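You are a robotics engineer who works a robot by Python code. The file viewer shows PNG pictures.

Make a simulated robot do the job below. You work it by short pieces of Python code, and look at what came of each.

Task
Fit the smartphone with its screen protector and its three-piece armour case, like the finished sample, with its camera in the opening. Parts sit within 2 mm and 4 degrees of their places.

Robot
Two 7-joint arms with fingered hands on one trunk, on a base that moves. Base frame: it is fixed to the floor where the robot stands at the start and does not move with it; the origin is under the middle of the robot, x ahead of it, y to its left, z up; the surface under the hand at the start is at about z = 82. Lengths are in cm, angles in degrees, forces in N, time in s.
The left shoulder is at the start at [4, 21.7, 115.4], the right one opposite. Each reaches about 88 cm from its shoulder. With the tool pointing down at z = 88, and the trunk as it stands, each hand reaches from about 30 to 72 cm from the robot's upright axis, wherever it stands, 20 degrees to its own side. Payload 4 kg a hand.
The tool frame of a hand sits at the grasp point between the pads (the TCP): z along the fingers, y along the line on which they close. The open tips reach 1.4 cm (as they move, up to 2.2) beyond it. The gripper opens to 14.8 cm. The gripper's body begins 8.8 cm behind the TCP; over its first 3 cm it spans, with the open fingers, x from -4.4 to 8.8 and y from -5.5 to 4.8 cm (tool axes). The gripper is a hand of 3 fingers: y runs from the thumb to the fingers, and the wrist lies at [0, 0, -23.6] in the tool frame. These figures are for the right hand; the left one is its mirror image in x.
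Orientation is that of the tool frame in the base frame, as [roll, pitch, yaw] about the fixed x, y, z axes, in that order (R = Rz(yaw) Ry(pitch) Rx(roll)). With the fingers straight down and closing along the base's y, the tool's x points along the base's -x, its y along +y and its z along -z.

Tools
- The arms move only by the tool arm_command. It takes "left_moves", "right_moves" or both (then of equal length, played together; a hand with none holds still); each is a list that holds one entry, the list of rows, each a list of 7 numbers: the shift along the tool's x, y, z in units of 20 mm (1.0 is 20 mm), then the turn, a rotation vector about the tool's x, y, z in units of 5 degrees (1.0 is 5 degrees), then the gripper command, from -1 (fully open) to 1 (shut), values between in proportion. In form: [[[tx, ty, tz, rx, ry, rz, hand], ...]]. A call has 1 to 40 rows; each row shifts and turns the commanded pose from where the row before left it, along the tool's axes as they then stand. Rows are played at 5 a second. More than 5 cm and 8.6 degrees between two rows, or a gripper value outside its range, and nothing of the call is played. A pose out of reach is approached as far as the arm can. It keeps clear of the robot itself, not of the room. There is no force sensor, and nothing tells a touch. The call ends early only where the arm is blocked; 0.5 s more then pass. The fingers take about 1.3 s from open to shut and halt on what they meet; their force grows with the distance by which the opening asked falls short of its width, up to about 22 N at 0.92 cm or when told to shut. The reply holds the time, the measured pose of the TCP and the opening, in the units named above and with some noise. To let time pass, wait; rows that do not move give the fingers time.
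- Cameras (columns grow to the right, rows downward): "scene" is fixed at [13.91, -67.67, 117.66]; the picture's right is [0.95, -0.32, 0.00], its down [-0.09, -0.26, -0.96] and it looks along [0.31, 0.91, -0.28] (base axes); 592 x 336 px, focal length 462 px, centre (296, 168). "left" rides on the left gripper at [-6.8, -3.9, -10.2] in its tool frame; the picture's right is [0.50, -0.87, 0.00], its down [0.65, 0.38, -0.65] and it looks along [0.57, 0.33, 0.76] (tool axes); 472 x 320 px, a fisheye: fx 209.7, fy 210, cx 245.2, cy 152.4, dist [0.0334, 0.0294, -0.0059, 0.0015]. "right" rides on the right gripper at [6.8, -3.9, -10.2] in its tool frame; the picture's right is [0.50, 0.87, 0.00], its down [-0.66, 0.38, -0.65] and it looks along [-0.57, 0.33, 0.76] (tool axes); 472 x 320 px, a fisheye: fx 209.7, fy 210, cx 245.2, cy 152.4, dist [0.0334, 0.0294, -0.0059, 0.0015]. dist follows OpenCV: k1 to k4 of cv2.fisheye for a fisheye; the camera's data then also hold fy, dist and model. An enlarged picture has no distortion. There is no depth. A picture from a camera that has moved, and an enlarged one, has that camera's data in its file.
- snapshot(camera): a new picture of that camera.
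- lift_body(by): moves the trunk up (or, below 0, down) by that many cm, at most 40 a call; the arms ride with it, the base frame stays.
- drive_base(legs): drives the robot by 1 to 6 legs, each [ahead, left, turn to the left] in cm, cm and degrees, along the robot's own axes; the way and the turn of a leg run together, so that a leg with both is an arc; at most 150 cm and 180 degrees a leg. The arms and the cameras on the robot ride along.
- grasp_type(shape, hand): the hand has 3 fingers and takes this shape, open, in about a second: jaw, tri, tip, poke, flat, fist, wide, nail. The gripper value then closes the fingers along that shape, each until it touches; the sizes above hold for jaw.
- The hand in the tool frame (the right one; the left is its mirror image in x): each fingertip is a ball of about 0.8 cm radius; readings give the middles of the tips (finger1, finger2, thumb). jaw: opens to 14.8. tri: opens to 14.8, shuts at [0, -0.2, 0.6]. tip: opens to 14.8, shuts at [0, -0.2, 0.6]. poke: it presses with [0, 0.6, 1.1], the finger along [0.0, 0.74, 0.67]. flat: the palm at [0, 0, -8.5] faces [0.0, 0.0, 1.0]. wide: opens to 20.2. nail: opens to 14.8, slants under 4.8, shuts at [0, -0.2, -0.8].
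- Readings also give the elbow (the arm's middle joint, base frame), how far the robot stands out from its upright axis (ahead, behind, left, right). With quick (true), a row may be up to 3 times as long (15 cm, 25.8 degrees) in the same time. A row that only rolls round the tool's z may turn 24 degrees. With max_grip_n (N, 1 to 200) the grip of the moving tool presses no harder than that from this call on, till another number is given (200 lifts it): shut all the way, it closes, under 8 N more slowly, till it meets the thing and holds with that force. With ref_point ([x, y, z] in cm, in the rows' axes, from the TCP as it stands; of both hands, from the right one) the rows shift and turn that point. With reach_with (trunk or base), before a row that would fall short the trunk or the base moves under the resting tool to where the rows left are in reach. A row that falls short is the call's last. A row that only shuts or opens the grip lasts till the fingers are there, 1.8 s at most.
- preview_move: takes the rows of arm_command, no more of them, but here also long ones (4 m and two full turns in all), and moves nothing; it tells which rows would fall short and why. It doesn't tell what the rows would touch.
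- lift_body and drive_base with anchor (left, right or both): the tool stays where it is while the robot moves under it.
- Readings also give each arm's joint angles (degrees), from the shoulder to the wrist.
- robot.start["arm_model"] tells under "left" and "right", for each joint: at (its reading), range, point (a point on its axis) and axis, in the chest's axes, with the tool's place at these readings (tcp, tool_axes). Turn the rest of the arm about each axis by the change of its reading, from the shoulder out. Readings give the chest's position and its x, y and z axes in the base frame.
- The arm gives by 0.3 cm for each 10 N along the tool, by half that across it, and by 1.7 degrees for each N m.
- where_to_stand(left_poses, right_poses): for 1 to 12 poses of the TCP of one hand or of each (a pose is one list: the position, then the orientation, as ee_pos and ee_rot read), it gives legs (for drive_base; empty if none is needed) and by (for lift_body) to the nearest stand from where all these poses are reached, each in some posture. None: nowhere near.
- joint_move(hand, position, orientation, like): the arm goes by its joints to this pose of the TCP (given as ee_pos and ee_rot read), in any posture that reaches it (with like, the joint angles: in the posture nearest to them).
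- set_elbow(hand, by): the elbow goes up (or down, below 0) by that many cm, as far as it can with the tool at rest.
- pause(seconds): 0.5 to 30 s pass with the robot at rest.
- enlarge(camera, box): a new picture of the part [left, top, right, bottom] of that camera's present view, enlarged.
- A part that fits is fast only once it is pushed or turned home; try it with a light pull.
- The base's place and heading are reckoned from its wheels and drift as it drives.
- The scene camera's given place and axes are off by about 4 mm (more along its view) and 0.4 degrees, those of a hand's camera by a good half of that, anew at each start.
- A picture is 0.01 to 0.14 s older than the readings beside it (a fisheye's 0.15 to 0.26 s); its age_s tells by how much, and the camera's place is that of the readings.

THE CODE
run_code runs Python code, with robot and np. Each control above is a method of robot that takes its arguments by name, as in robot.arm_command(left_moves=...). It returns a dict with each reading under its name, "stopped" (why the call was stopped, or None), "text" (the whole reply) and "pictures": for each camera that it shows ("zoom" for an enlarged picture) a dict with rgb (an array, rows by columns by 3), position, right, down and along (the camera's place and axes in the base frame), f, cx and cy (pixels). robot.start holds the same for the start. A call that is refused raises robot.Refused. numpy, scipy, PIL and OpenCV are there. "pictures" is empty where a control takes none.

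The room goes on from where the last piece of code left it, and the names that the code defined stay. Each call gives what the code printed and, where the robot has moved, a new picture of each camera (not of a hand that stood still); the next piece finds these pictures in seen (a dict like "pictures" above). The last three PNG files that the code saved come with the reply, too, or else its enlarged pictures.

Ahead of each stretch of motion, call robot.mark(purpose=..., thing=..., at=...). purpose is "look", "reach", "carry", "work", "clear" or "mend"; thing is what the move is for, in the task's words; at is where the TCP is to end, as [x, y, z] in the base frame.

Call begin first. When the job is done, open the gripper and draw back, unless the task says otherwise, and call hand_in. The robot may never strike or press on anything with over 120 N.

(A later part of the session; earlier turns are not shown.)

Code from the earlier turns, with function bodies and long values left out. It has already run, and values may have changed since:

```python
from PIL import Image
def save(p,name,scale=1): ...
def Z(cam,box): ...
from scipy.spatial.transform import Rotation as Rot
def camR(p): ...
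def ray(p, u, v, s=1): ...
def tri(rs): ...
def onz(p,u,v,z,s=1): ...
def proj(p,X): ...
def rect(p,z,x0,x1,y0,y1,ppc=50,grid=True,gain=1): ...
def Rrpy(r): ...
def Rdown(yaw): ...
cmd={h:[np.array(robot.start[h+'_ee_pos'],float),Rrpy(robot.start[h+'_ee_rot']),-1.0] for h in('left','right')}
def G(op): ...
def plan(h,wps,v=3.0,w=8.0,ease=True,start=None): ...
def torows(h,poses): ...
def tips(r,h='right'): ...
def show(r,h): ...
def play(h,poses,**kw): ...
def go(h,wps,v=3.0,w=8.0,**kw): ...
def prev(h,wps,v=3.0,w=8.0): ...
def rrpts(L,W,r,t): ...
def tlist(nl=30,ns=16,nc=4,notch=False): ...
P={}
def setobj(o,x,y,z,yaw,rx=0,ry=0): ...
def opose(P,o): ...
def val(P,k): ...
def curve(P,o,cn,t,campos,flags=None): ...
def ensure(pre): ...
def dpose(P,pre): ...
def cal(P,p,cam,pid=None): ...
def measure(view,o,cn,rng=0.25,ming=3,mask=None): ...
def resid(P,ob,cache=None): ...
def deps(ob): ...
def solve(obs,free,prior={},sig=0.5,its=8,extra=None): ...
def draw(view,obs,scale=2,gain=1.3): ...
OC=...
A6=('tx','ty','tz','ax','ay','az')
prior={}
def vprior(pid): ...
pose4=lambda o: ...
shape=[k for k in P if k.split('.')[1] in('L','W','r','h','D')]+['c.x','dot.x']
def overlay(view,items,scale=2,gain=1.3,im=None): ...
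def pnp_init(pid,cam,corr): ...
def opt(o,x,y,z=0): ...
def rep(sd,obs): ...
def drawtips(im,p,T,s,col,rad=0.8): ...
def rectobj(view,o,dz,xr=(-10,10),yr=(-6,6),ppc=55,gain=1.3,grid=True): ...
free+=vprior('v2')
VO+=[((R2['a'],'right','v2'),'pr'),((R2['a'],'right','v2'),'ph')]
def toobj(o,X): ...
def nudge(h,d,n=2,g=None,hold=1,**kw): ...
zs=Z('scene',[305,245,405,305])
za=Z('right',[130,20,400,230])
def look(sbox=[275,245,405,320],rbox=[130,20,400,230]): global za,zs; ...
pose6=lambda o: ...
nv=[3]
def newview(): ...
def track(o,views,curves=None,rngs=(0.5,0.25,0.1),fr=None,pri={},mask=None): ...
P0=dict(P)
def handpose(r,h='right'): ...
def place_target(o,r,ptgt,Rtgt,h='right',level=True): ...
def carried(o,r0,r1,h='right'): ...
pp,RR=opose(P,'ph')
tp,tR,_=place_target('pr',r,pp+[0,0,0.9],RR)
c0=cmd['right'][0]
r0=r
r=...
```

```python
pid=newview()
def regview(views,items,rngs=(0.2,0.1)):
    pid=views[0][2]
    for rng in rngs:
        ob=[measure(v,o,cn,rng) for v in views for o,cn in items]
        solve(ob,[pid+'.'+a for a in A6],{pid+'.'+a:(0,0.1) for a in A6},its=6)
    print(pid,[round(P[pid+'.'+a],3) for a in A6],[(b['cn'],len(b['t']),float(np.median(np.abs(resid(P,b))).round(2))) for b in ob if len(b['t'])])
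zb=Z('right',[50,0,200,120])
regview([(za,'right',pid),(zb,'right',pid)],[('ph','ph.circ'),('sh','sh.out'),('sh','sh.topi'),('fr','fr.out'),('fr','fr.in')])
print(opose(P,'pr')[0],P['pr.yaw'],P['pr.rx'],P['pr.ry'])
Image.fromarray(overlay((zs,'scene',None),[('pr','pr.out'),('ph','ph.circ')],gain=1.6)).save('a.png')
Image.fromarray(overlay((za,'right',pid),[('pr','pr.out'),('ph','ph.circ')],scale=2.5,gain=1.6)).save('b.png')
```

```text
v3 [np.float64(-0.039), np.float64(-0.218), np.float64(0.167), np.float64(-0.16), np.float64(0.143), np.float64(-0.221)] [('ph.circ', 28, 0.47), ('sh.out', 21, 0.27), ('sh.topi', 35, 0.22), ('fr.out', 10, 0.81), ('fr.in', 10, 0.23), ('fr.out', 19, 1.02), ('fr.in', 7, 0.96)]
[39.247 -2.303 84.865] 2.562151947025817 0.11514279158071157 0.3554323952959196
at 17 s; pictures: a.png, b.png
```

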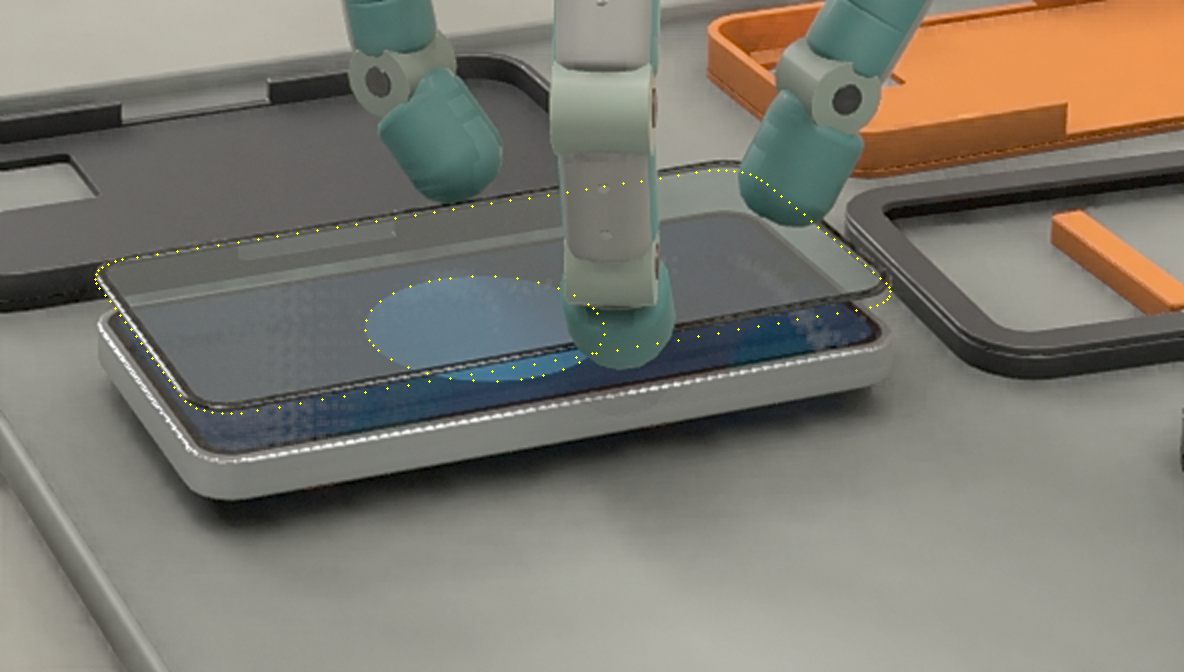

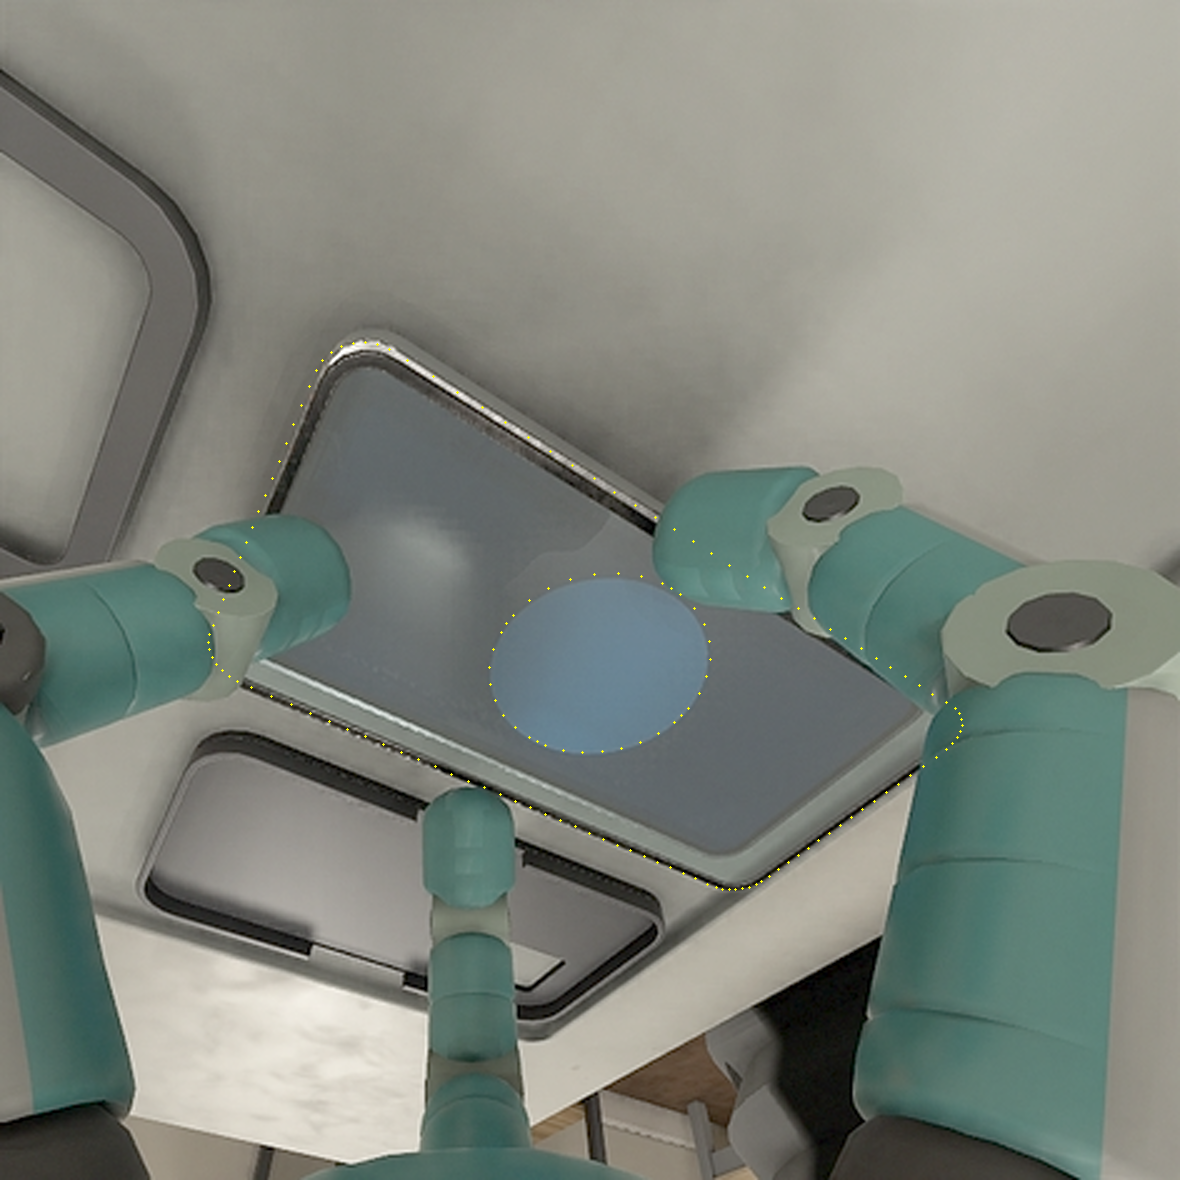

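```python
# keep the protector's first pose as a separate object 'pr0'
for a in('x','y','z','yaw','rx','ry'): P['pr0.'+a]=P0['pr.'+a]
OC['pr0']=OC['pr']
VO=[(v,'pr0' if o=='pr' else o) for v,o in VO]
free=[('pr0.'+k[3:] if k.startswith('pr.') else k) for k in free]+[pid+'.'+a for a in A6]
zc=Z('right',[0,60,140,190]); zd=Z('right',[140,140,310,250])
VL=[(v,o,OC[o]) for v,o in VO]
VL+=[((za,'right',pid),'ph',['ph.circ']),((zd,'right',pid),'sh',OC['sh']),((zb,'right',pid),'fr',OC['fr']),((zc,'right',pid),'li',OC['li'])]
def loosen():
    for k in list(prior):
        if k[0]=='v': prior[k]=(0,0.08 if k.split('.')[1][0]=='t' else 0.1)
loosen()
def BA(newpid=None,rngs=(0.25,0.15,0.1)):
    for rng in rngs:
        obs=[measure(v,o,cn,rng if v[2]==newpid else 0.1,ming=2) for v,o,cs in VL for cn in cs]
        sd=solve(obs,free+shape,prior,its=6)
    return sd,obs
sd,obs=BA(pid)
rep(sd,[o for o in obs if o['view'][2]==pid])
Image.fromarray(draw((zd,),obs)).save('a.png');Image.fromarray(draw((zb,),obs)).save('b.png');Image.fromarray(draw((zc,),obs)).save('c.png')
```

```text
ph.x 39.259 0.071 | ph.y -2.295 0.074 | ph.z 84.087 0.213 | ph.yaw 2.441 0.173 | pr0.x 38.513 0.066 | pr0.y -13.705 0.07 | pr0.z 82.59 0.214 | pr0.yaw 3.265 0.17 | li.x 57.856 0.113 | li.y 9.216 0.114 | li.z 83.692 0.214 | li.yaw 2.454 0.174 | sh.x 37.678 0.088 | sh.y 8.83 0.096 | sh.z 83.41 0.214 | sh.yaw 2.438 0.171 | fr.x 56.863 0.096 | fr.y -1.238 0.097 | fr.z 83.273 0.214 | fr.yaw -1.884 0.171 | sa.x 58.746 0.096 | sa.y -12.107 0.096 | sa.z 83.861 0.213 | sa.yaw 3.891 3.0 | cam_scene.tx 0.216 0.19 | cam_scene.ty -0.078 0.197 | cam_scene.tz -0.174 0.197 | cam_scene.ax -0.335 0.029 | cam_scene.ay 0.063 0.161 | cam_scene.az -0.152 0.051 | cam_right.tx -0.015 0.072 | cam_right.ty 0.215 0.141 | cam_right.tz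 0.22 0.158 | cam_right.ax -0.246 0.059 | cam_right.ay -0.218 0.116 | cam_right.az -0.23 0.131 | v0.tx -0.017 0.077 | v0.ty 0.021 0.073 | v0.tz -0.001 0.073 | v0.ax 0.113 0.065 | v0.ay 0.06 0.067 | v0.az 0.018 0.058 | v1.tx -0.036 0.049 | v1.ty 0.103 0.047 | v1.tz 0.011 0.045 | v1.ax 0.061 0.06 | v1.ay -0.113 0.058 | v1.az 0.068 0.053 | v2.tx 0.057 0.049 | v2.ty 0.091 0.054 | v2.tz -0.054 0.047 | v2.ax 0.018 0.079 | v2.ay -0.028 0.068 | v2.az -0.037 0.058 | v3.tx -0.005 0.052 | v3.ty -0.186 0.048 | v3.tz 0.075 0.055 | v3.ax -0.242 0.062 | v3.ay 0.035 0.061 | v3.az -0.098 0.053 | c.D 4.722 0.014 | scr.L 13.902 0.041 | scr.W 6.337 0.02 | scr.r 0.638 0.026 | dot.D 0.46 0.008 | pr.L 14.657 0.043 | pr.W 7.051 0.022 | pr.r 0.905 0.022 | pr.h 0.02 0.008 | pri.L 14.121 0.042 | pri.W 6.511 0.02 | pri.r 0.625 0.022 | li.L 15.337 0.047 | li.W 7.718 0.026 | li.r 1.196 0.028 | li.h 1.131 0.007 | lii.L 14.815 0.048 | lii.W 7.204 0.028 | lii.r 0.909 0.045 | sh.L 15.854 0.049 | sh.W 8.353 0.055 | sh.r 1.479 0.024 | sh.h 0.876 0.005 | shi.L 15.481 0.048 | shi.W 7.78 0.057 | shi.r 1.254 0.034 | fr.L 15.904 0.048 | fr.W 8.31 0.026 | fr.r 1.487 0.022 | fr.h 0.694 0.007 | fri.L 14.344 0.044 | fri.W 6.752 0.023 | fri.r 0.673 0.031 | c.x -0.199 0.005 | dot.x 6.505 0.02 | 
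('right', 'v3') ph ph.circ 37 0.25 ; ('right', 'v3') sh sh.out 22 0.18 ; ('right', 'v3') sh sh.topi 34 0.19 ; ('right', 'v3') sh sh.topo 21 0.14 ; ('right', 'v3') fr fr.out 35 0.19 ; ('right', 'v3') fr fr.topo 16 0.37 ; ('right', 'v3') fr fr.in 18 0.29 ; ('right', 'v3') li li.out 28 0.21 ; ('right', 'v3') li li.topo 15 0.12 ; ('right', 'v3') li li.topi 13 0.48 ;
at 17 s; pictures: a.png, b.png, c.png
```

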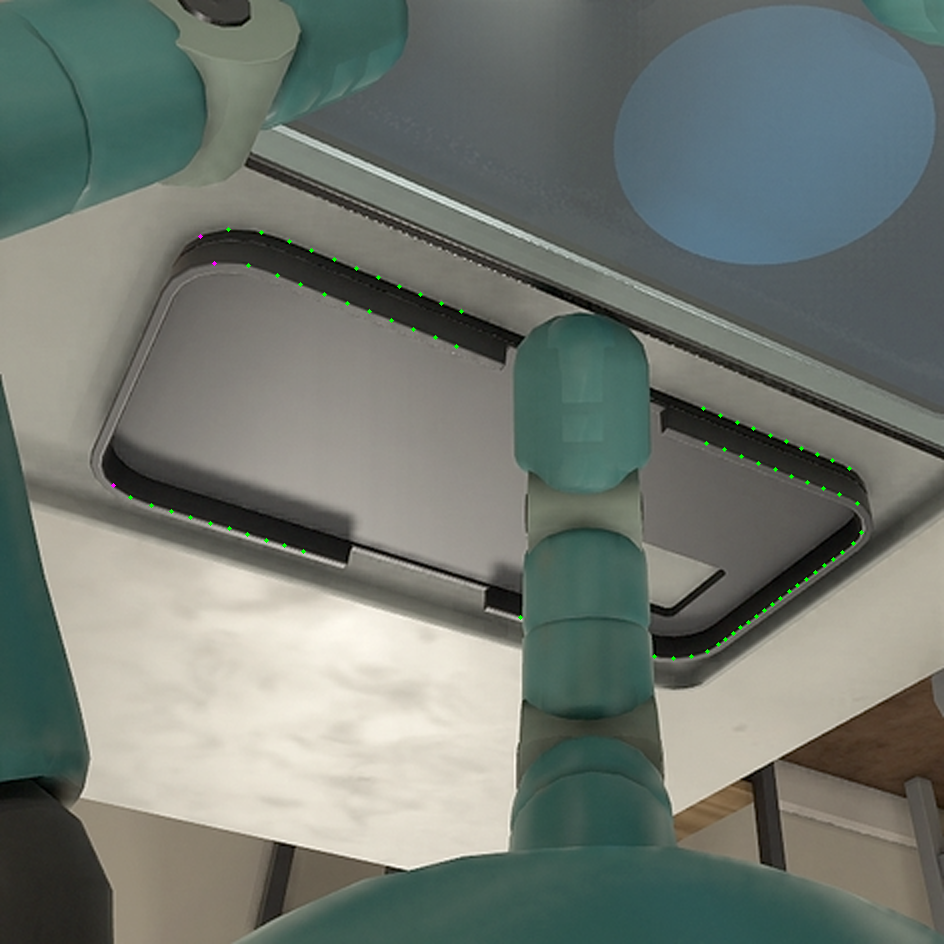

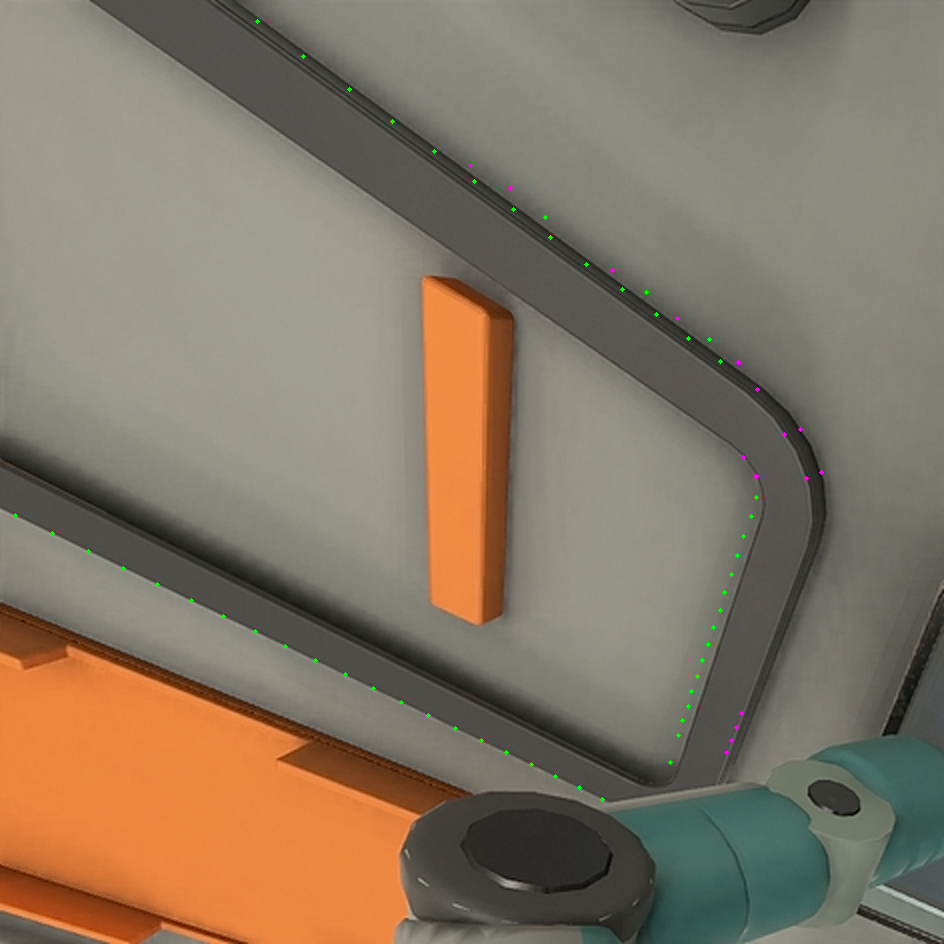

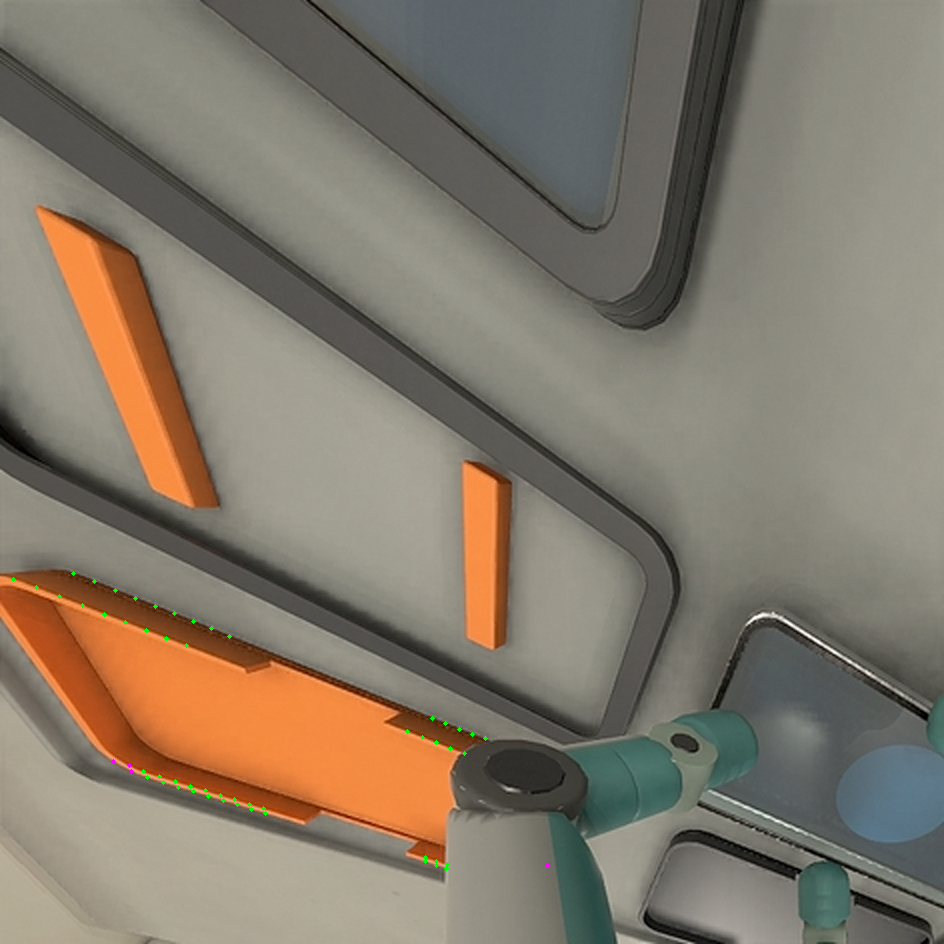

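```python
prnow={k:v for k,v in P.items() if k.startswith('pr.') and k.split('.')[1] in('x','y','z','yaw','rx','ry')}
P.update(P0); P.update(prnow)
for a in A6: P[pid+'.'+a]=0
Image.fromarray(overlay((zb,'right',pid),[('fr','fr.out'),('fr','fr.in')])).save('a.png')
def BA(newpid=None,rngs=(0.35,0.2,0.1),ming=5):
    for rng in rngs:
        obs=[measure(v,o,cn,rng if v[2]==newpid else 0.1,ming=ming if v[2]==newpid else 3) for v,o,cs in VL for cn in cs if not(rng>0.15 and v[2]==newpid and 'top' in cn)]
        sd=solve(obs,free+shape,prior,its=6)
    return sd,obs
sd,obs=BA(pid)
rep(sd,[o for o in obs if o['view'][2]==pid])
Image.fromarray(draw((zb,),obs)).save('b.png')
```

```text
ph.x 39.246 0.071 | ph.y -2.25 0.073 | ph.z 83.939 0.213 | ph.yaw 2.501 0.173 | pr0.x 38.507 0.066 | pr0.y -13.705 0.069 | pr0.z 82.436 0.214 | pr0.yaw 3.306 0.17 | li.x 57.897 0.113 | li.y 9.321 0.113 | li.z 83.547 0.214 | li.yaw 2.505 0.174 | sh.x 37.653 0.088 | sh.y 8.904 0.094 | sh.z 83.263 0.214 | sh.yaw 2.48 0.171 | fr.x 56.919 0.096 | fr.y -1.17 0.096 | fr.z 83.121 0.214 | fr.yaw -1.841 0.171 | sa.x 58.82 0.096 | sa.y -12.078 0.095 | sa.z 83.71 0.213 | sa.yaw 3.918 2.999 | cam_scene.tx 0.259 0.19 | cam_scene.ty 0.01 0.197 | cam_scene.tz -0.398 0.197 | cam_scene.ax -0.33 0.028 | cam_scene.ay 0.0 0.161 | cam_scene.az -0.165 0.051 | cam_right.tx -0.024 0.072 | cam_right.ty 0.189 0.141 | cam_right.tz 0.2 0.157 | cam_right.ax -0.143 0.058 | cam_right.ay -0.212 0.115 | cam_right.az -0.232 0.131 | v0.tx -0.011 0.077 | v0.ty 0.031 0.073 | v0.tz -0.017 0.073 | v0.ax 0.023 0.065 | v0.ay 0.09 0.065 | v0.az -0.031 0.057 | v1.tx -0.041 0.049 | v1.ty 0.084 0.047 | v1.tz 0.057 0.045 | v1.ax -0.022 0.059 | v1.ay -0.084 0.058 | v1.az 0.034 0.053 | v2.tx 0.05 0.049 | v2.ty 0.06 0.054 | v2.tz 0.026 0.047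 | v2.ax 0.013 0.08 | v2.ay 0.0 0.068 | v2.az -0.063 0.058 | v3.tx -0.0 0.052 | v3.ty -0.15 0.047 | v3.tz -0.039 0.055 | v3.ax -0.043 0.061 | v3.ay -0.05 0.057 | v3.az 0.012 0.053 | c.D 4.742 0.014 | scr.L 13.954 0.041 | scr.W 6.361 0.02 | scr.r 0.64 0.026 | dot.D 0.462 0.008 | pr.L 14.718 0.043 | pr.W 7.091 0.022 | pr.r 0.91 0.022 | pr.h -0.104 0.01 | pri.L 14.175 0.042 | pri.W 6.534 0.02 | pri.r 0.63 0.022 | li.L 15.392 0.047 | li.W 7.758 0.026 | li.r 1.203 0.027 | li.h 1.139 0.007 | lii.L 14.865 0.047 | lii.W 7.233 0.029 | lii.r 0.923 0.043 | sh.L 15.929 0.049 | sh.W 8.364 0.055 | sh.r 1.469 0.024 | sh.h 0.885 0.005 | shi.L 15.523 0.048 | shi.W 7.832 0.058 | shi.r 1.246 0.032 | fr.L 15.963 0.048 | fr.W 8.322 0.026 | fr.r 1.479 0.019 | fr.h 0.715 0.007 | fri.L 14.407 0.044 | fri.W 6.78 0.022 | fri.r 0.7 0.027 | c.x -0.201 0.005 | dot.x 6.53 0.02 | 
('right', 'v3') ph ph.circ 38 0.1 ; ('right', 'v3') sh sh.out 22 0.21 ; ('right', 'v3') sh sh.topi 36 0.1 ; ('right', 'v3') sh sh.topo 22 0.13 ; ('right', 'v3') fr fr.out 54 0.47 ; ('right', 'v3') fr fr.topo 33 0.27 ; ('right', 'v3') fr fr.in 36 0.04 ; ('right', 'v3') li li.out 43 0.06 ; ('right', 'v3') li li.topo 14 0.04 ; ('right', 'v3') li li.topi 30 0.11 ;
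at 17 s; pictures: a.png, b.png
```

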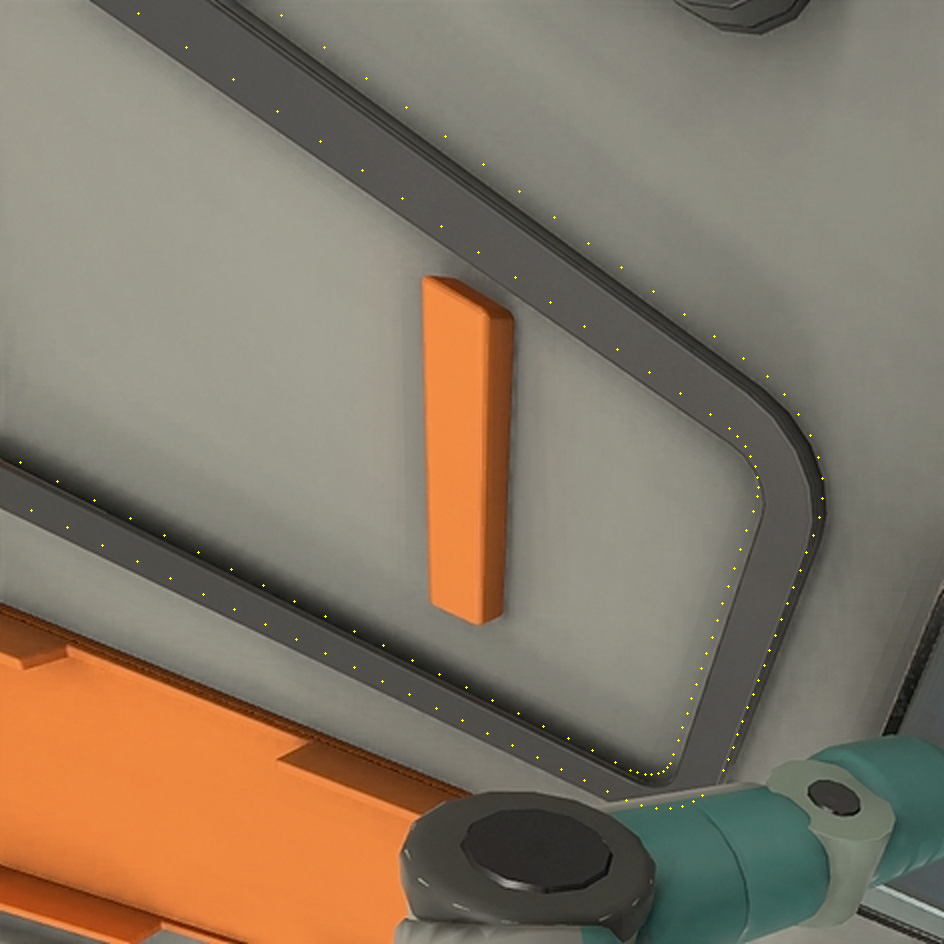

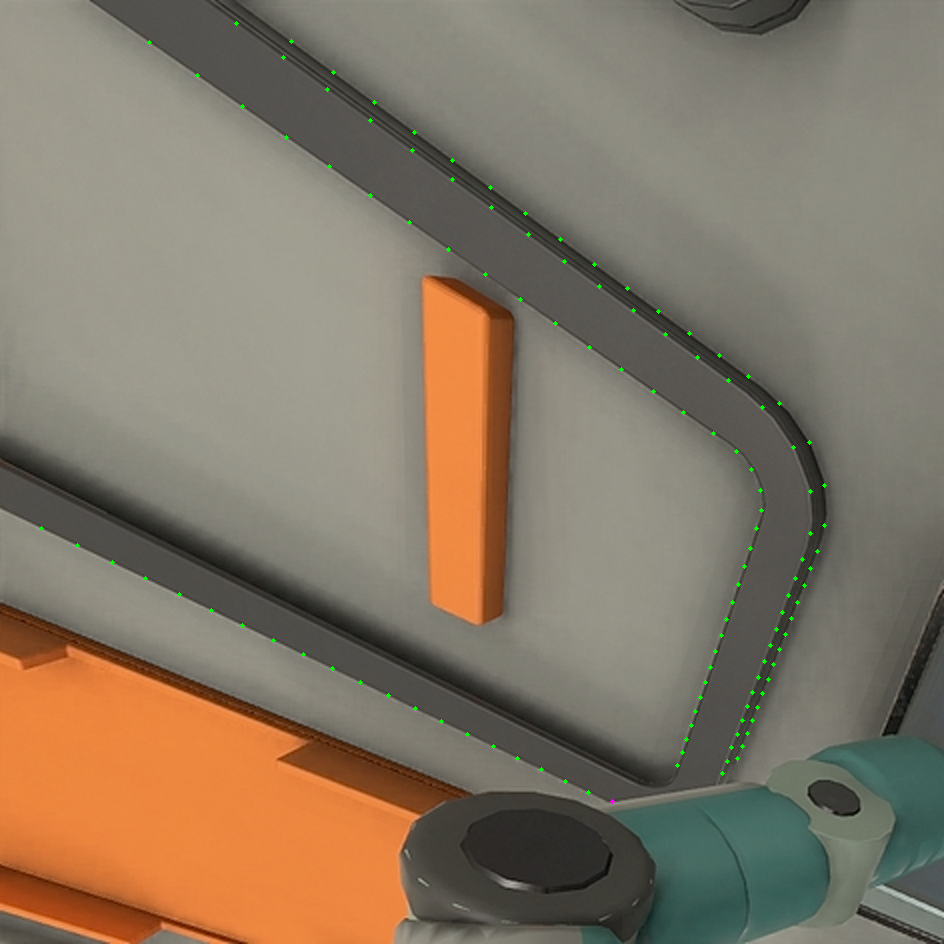

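```python
P['pr.h']=0.03; P['pr.W']=7.08; shape=[k for k in shape if k!='pr.h']
s1=Z('scene',[260,226,320,268]); s2=Z('scene',[315,220,375,260])
P['pr.z']+=0.1
ob=track('pr',[(s1,'scene',None),(s2,'scene',None),(za,'right',pid)],['pr.out'],rngs=(0.2,0.12,0.07))
def rel(o,b):
    p,R=opose(P,o); q,Q=opose(P,b); e=(Q.inv()*R).as_euler('xyz',degrees=True); print(o,'in',b,Q.inv().apply(p-q),e); 
rel('pr','ph')
Image.fromarray(overlay((s1,'scene',None),[('pr','pr.out')],im=draw((s1,),ob,gain=1.7))).save('a.png')
Image.fromarray(overlay((s2,'scene',None),[('pr','pr.out')],im=draw((s2,),ob,gain=1.7))).save('b.png')
Image.fromarray(overlay((za,'right',pid),[('pr','pr.out')],im=draw((za,),ob,gain=1.7))).save('c.png')
```

```text
pr {'x': (39.237, 0.005), 'y': (-2.407, 0.01), 'z': (85.103, 0.005), 'yaw': (2.38, 0.085), 'rx': (0.006, 0.031), 'ry': (-0.441, 0.042)} [(57, 0.17), (24, 0.23), (67, 0.33)]
pr in ph [-0.016 -0.157  1.164] [ 0.006 -0.441 -0.122]
at 17 s; pictures: a.png, b.png, c.png
```

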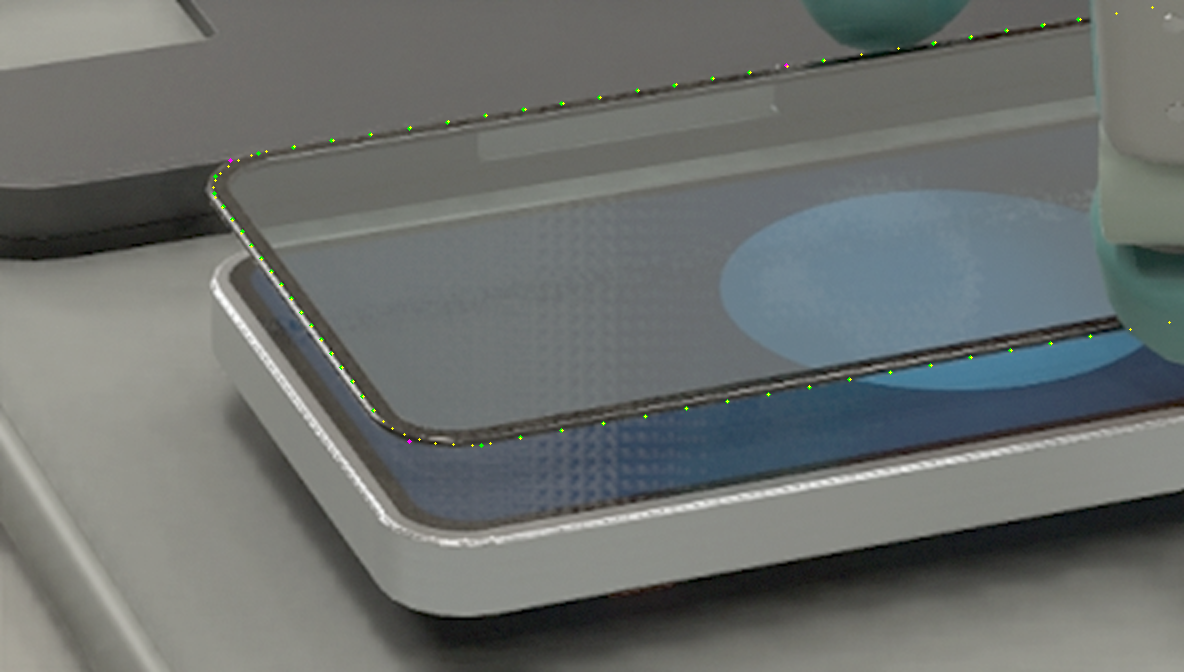

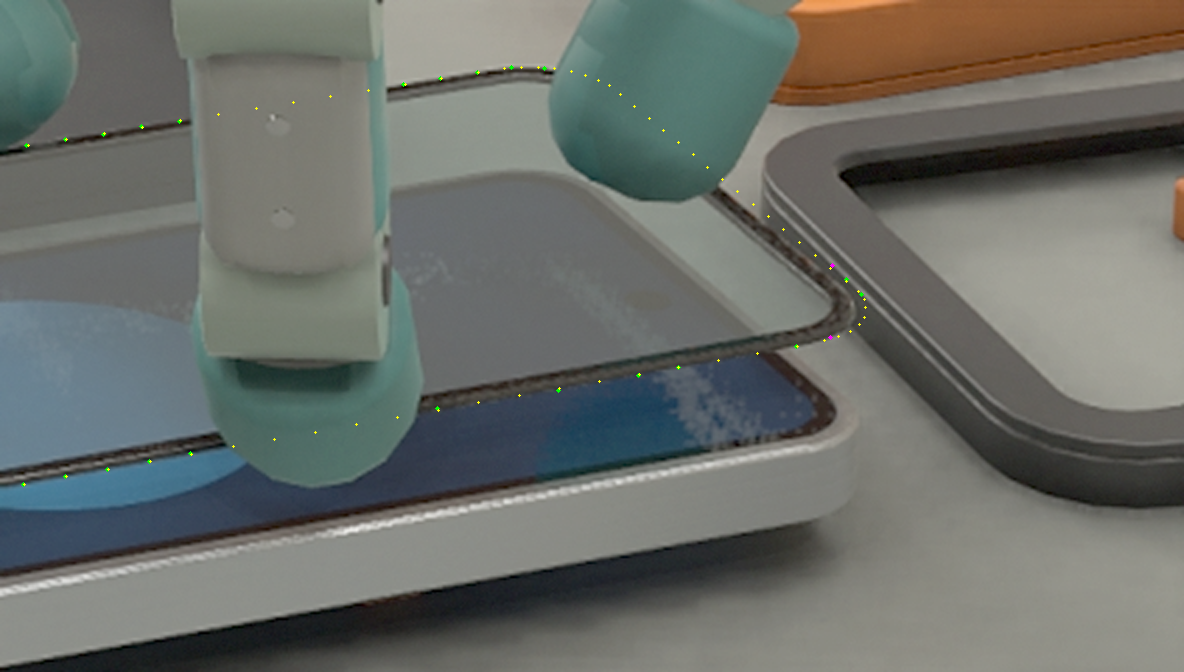

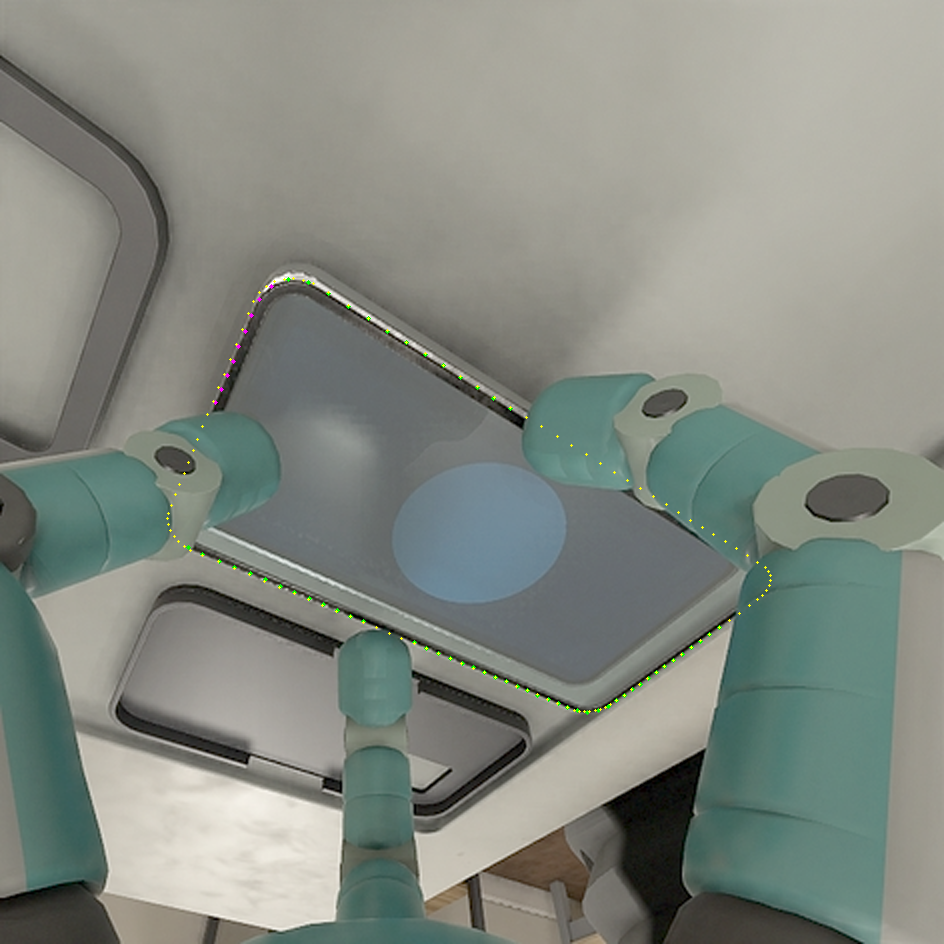

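```python
r0=r; 
# protector pose in the hand camera frame (to reuse)
def incam(o,view):
    q=cal(P,*view); p,R=opose(P,o); C=Rot.from_matrix(camR(q)); return C.inv().apply(p-q['position']),C.inv()*R
def fromcam(o,view,rel_):
    q=cal(P,*view); C=Rot.from_matrix(camR(q)); p=q['position']+C.apply(rel_[0]); e=(C*rel_[1]).as_euler('xyz',degrees=True); setobj(o,*p,e[2],e[0],e[1])
prc=incam('pr',(za,'right',pid)); oldpid=pid
dR=Rot.from_euler('xyz',[0,0.4,0.1],degrees=True)
r=go('right',[(cmd['right'][0]+[0.03,0.155,-0.85],dR*cmd['right'][1],None,4),(None,None,None,2)])
look([260,205,390,285])
def regview(views,items,rngs=(0.3,0.15,0.1),init=None,ming=4):
    pid=views[0][2]
    if init:
        for a in A6: P[pid+'.'+a]=P[init+'.'+a]
    for rng in rngs:
        ob=[measure(v,o,cn,rng,ming=ming if cn!='ph.circ' else 2) for v in views for o,cn in items]
        solve(ob,[pid+'.'+a for a in A6],{pid+'.'+a:(0,0.12) for a in A6},its=6)
    print(pid,np.array([P[pid+'.'+a] for a in A6]),[(b['cn'],len(b['t']),float(np.median(np.abs(resid(P,b))).round(2))) for b in ob if len(b['t'])])
    return ob
pid=newview(); zb=Z('right',[50,0,200,120]); zd=Z('right',[140,140,310,250])
regview([(za,'right',pid),(zb,'right',pid),(zd,'right',pid)],[('ph','ph.circ'),('sh','sh.out'),('sh','sh.topi'),('fr','fr.out'),('fr','fr.in')],init=oldpid)
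fromcam('pr',(za,'right',pid),prc); rel('pr','ph')
s1=Z('scene',[260,226,320,268]); s2=Z('scene',[315,220,375,260])
Image.fromarray(overlay((s1,'scene',None),[('pr','pr.out')],gain=1.5)).save('a.png')
Image.fromarray(overlay((s2,'scene',None),[('pr','pr.out')],gain=1.5)).save('c.png')
```

```text
right t 18.6 stopped None pos [42.23, -1.83, 85.45] rot [-179.7, -0.4, -87.0] err [0.01 0.17 0.44] [ 0.  -0.  -0.3] open 6.44 
  tips [[3.78, 1.8, 0.26], [-3.77, 1.75, 0.17], [-0.05, -3.41, 0.12]] J [85.4, 17.1, -96.1, 108.8, -129.1, 102.3, 57.6]
v4 [-0.032  0.026  0.133 -0.044  0.021 -0.083] [('ph.circ', 37, 0.12), ('sh.out', 22, 0.03), ('sh.topi', 35, 0.04), ('fr.out', 24, 0.3), ('fr.in', 23, 0.2), ('fr.out', 49, 0.34), ('fr.in', 35, 0.1), ('ph.circ', 30, 0.14), ('sh.out', 22, 0.17), ('sh.topi', 35, 0.1)]
pr in ph [0.173 0.154 0.353] [ 0.026 -0.487 -0.056]
at 19 s; pictures: scene, right, b.png, a.png, c.png
```

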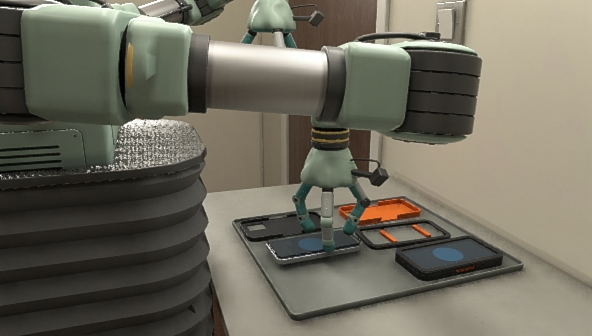

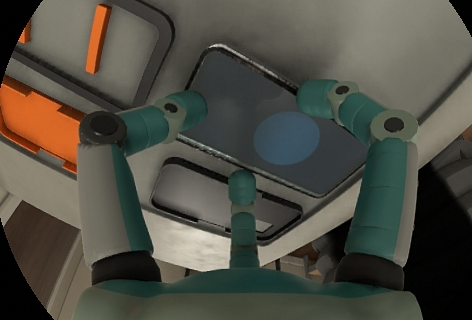

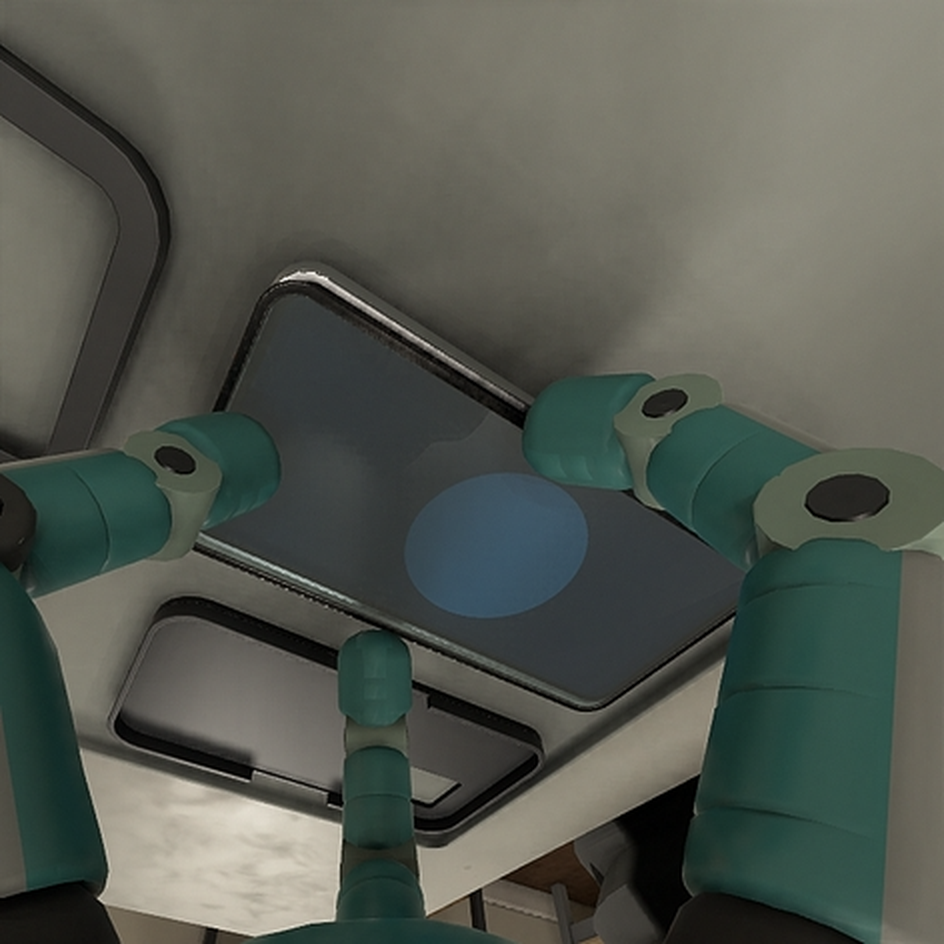

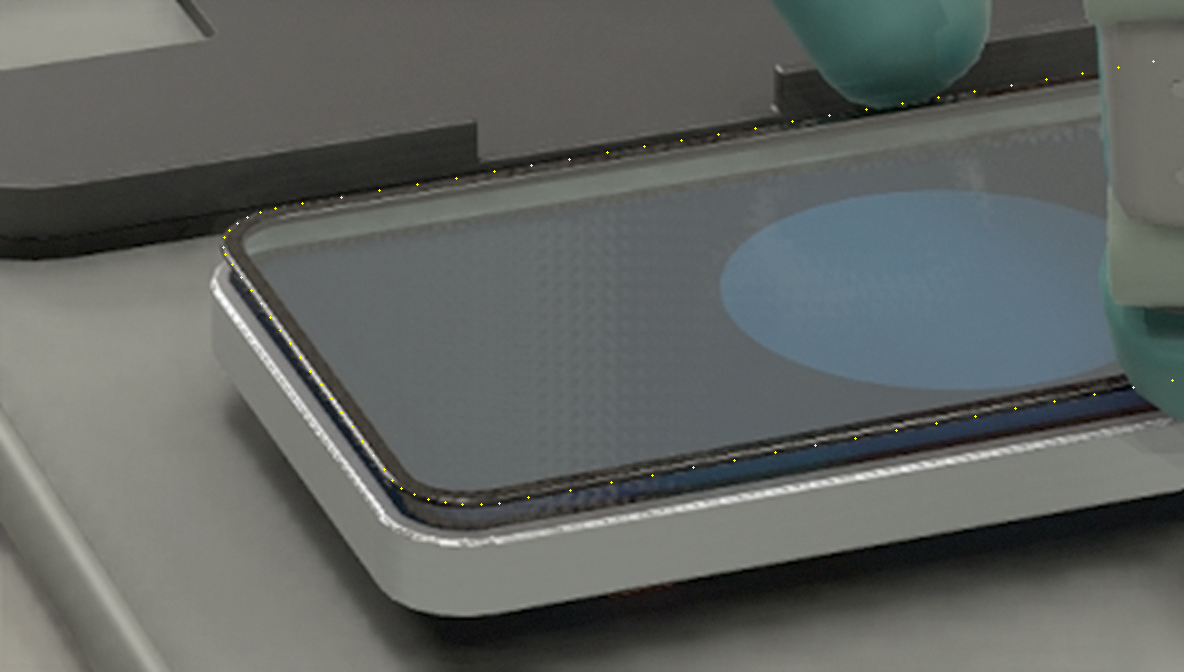

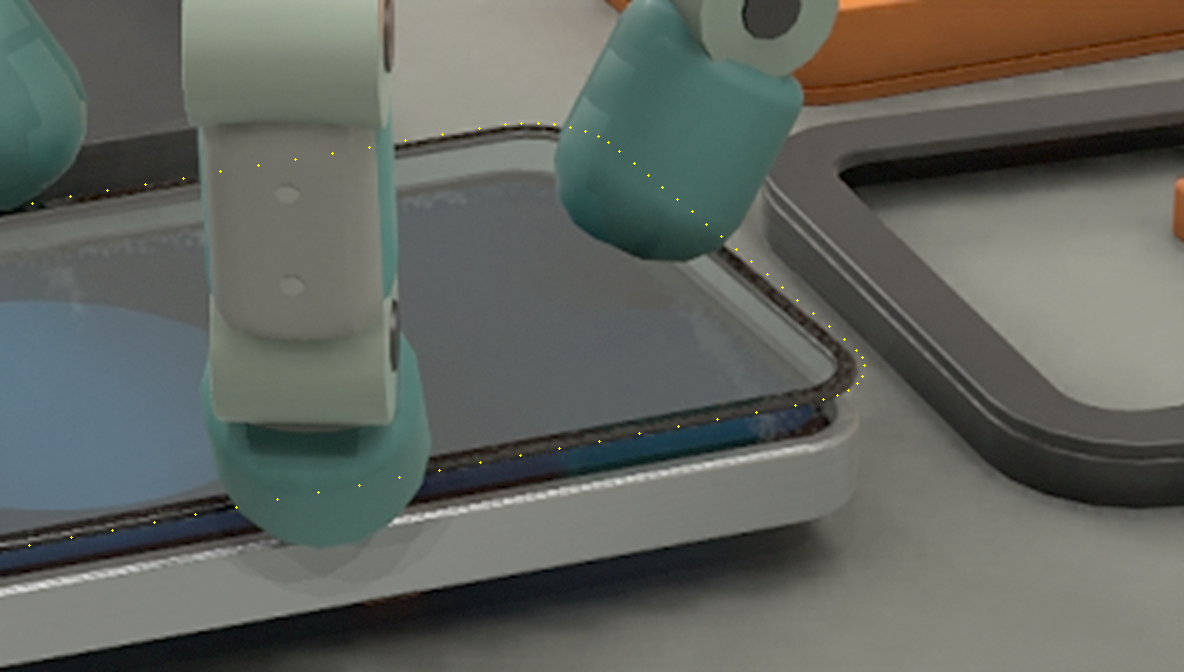

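```python
def check_pr():
    global pid,s1,s2
    look([260,205,390,285]); old=pid
    pid=newview(); zb=Z('right',[50,0,200,120]); zd=Z('right',[140,140,310,250])
    regview([(za,'right',pid),(zb,'right',pid),(zd,'right',pid)],[('ph','ph.circ'),('sh','sh.out'),('sh','sh.topi'),('fr','fr.out'),('fr','fr.in')],init=old)
    fromcam('pr',(za,'right',pid),prc); rel('pr','ph')
    s1=Z('scene',[260,226,320,268]); s2=Z('scene',[315,220,375,260])
    Image.fromarray(overlay((s1,'scene',None),[('pr','pr.out')],gain=1.5)).save('a.png')
    Image.fromarray(overlay((s2,'scene',None),[('pr','pr.out')],gain=1.5)).save('c.png')
r=nudge('right',[-0.12,-0.14,-0.15],2,hold=2)
check_pr()
```

```text
right t 19.5 stopped None pos [41.84, -2.0, 85.19] rot [-179.7, -0.4, -87.0] err [-0.26  0.14  0.33] [ 0.  -0.  -0.3] open 6.44 
  tips [[3.78, 1.8, 0.26], [-3.77, 1.75, 0.17], [-0.05, -3.41, 0.12]] J [85.2, 17.4, -96.2, 109.5, -129.4, 102.2, 58.0]
v5 [-0.115 -0.082  0.128 -0.043 -0.046 -0.069] [('ph.circ', 40, 0.11), ('sh.out', 22, 0.03), ('sh.topi', 36, 0.04), ('fr.out', 24, 0.28), ('fr.in', 22, 0.13), ('fr.out', 47, 0.29), ('fr.in', 35, 0.11), ('ph.circ', 32, 0.19), ('sh.out', 22, 0.2), ('sh.topi', 36, 0.11)]
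pr in ph [-0.03   0.059  0.205] [ 0.029 -0.511 -0.063]
at 20 s; pictures: scene, b.png, a.png, c.png
```

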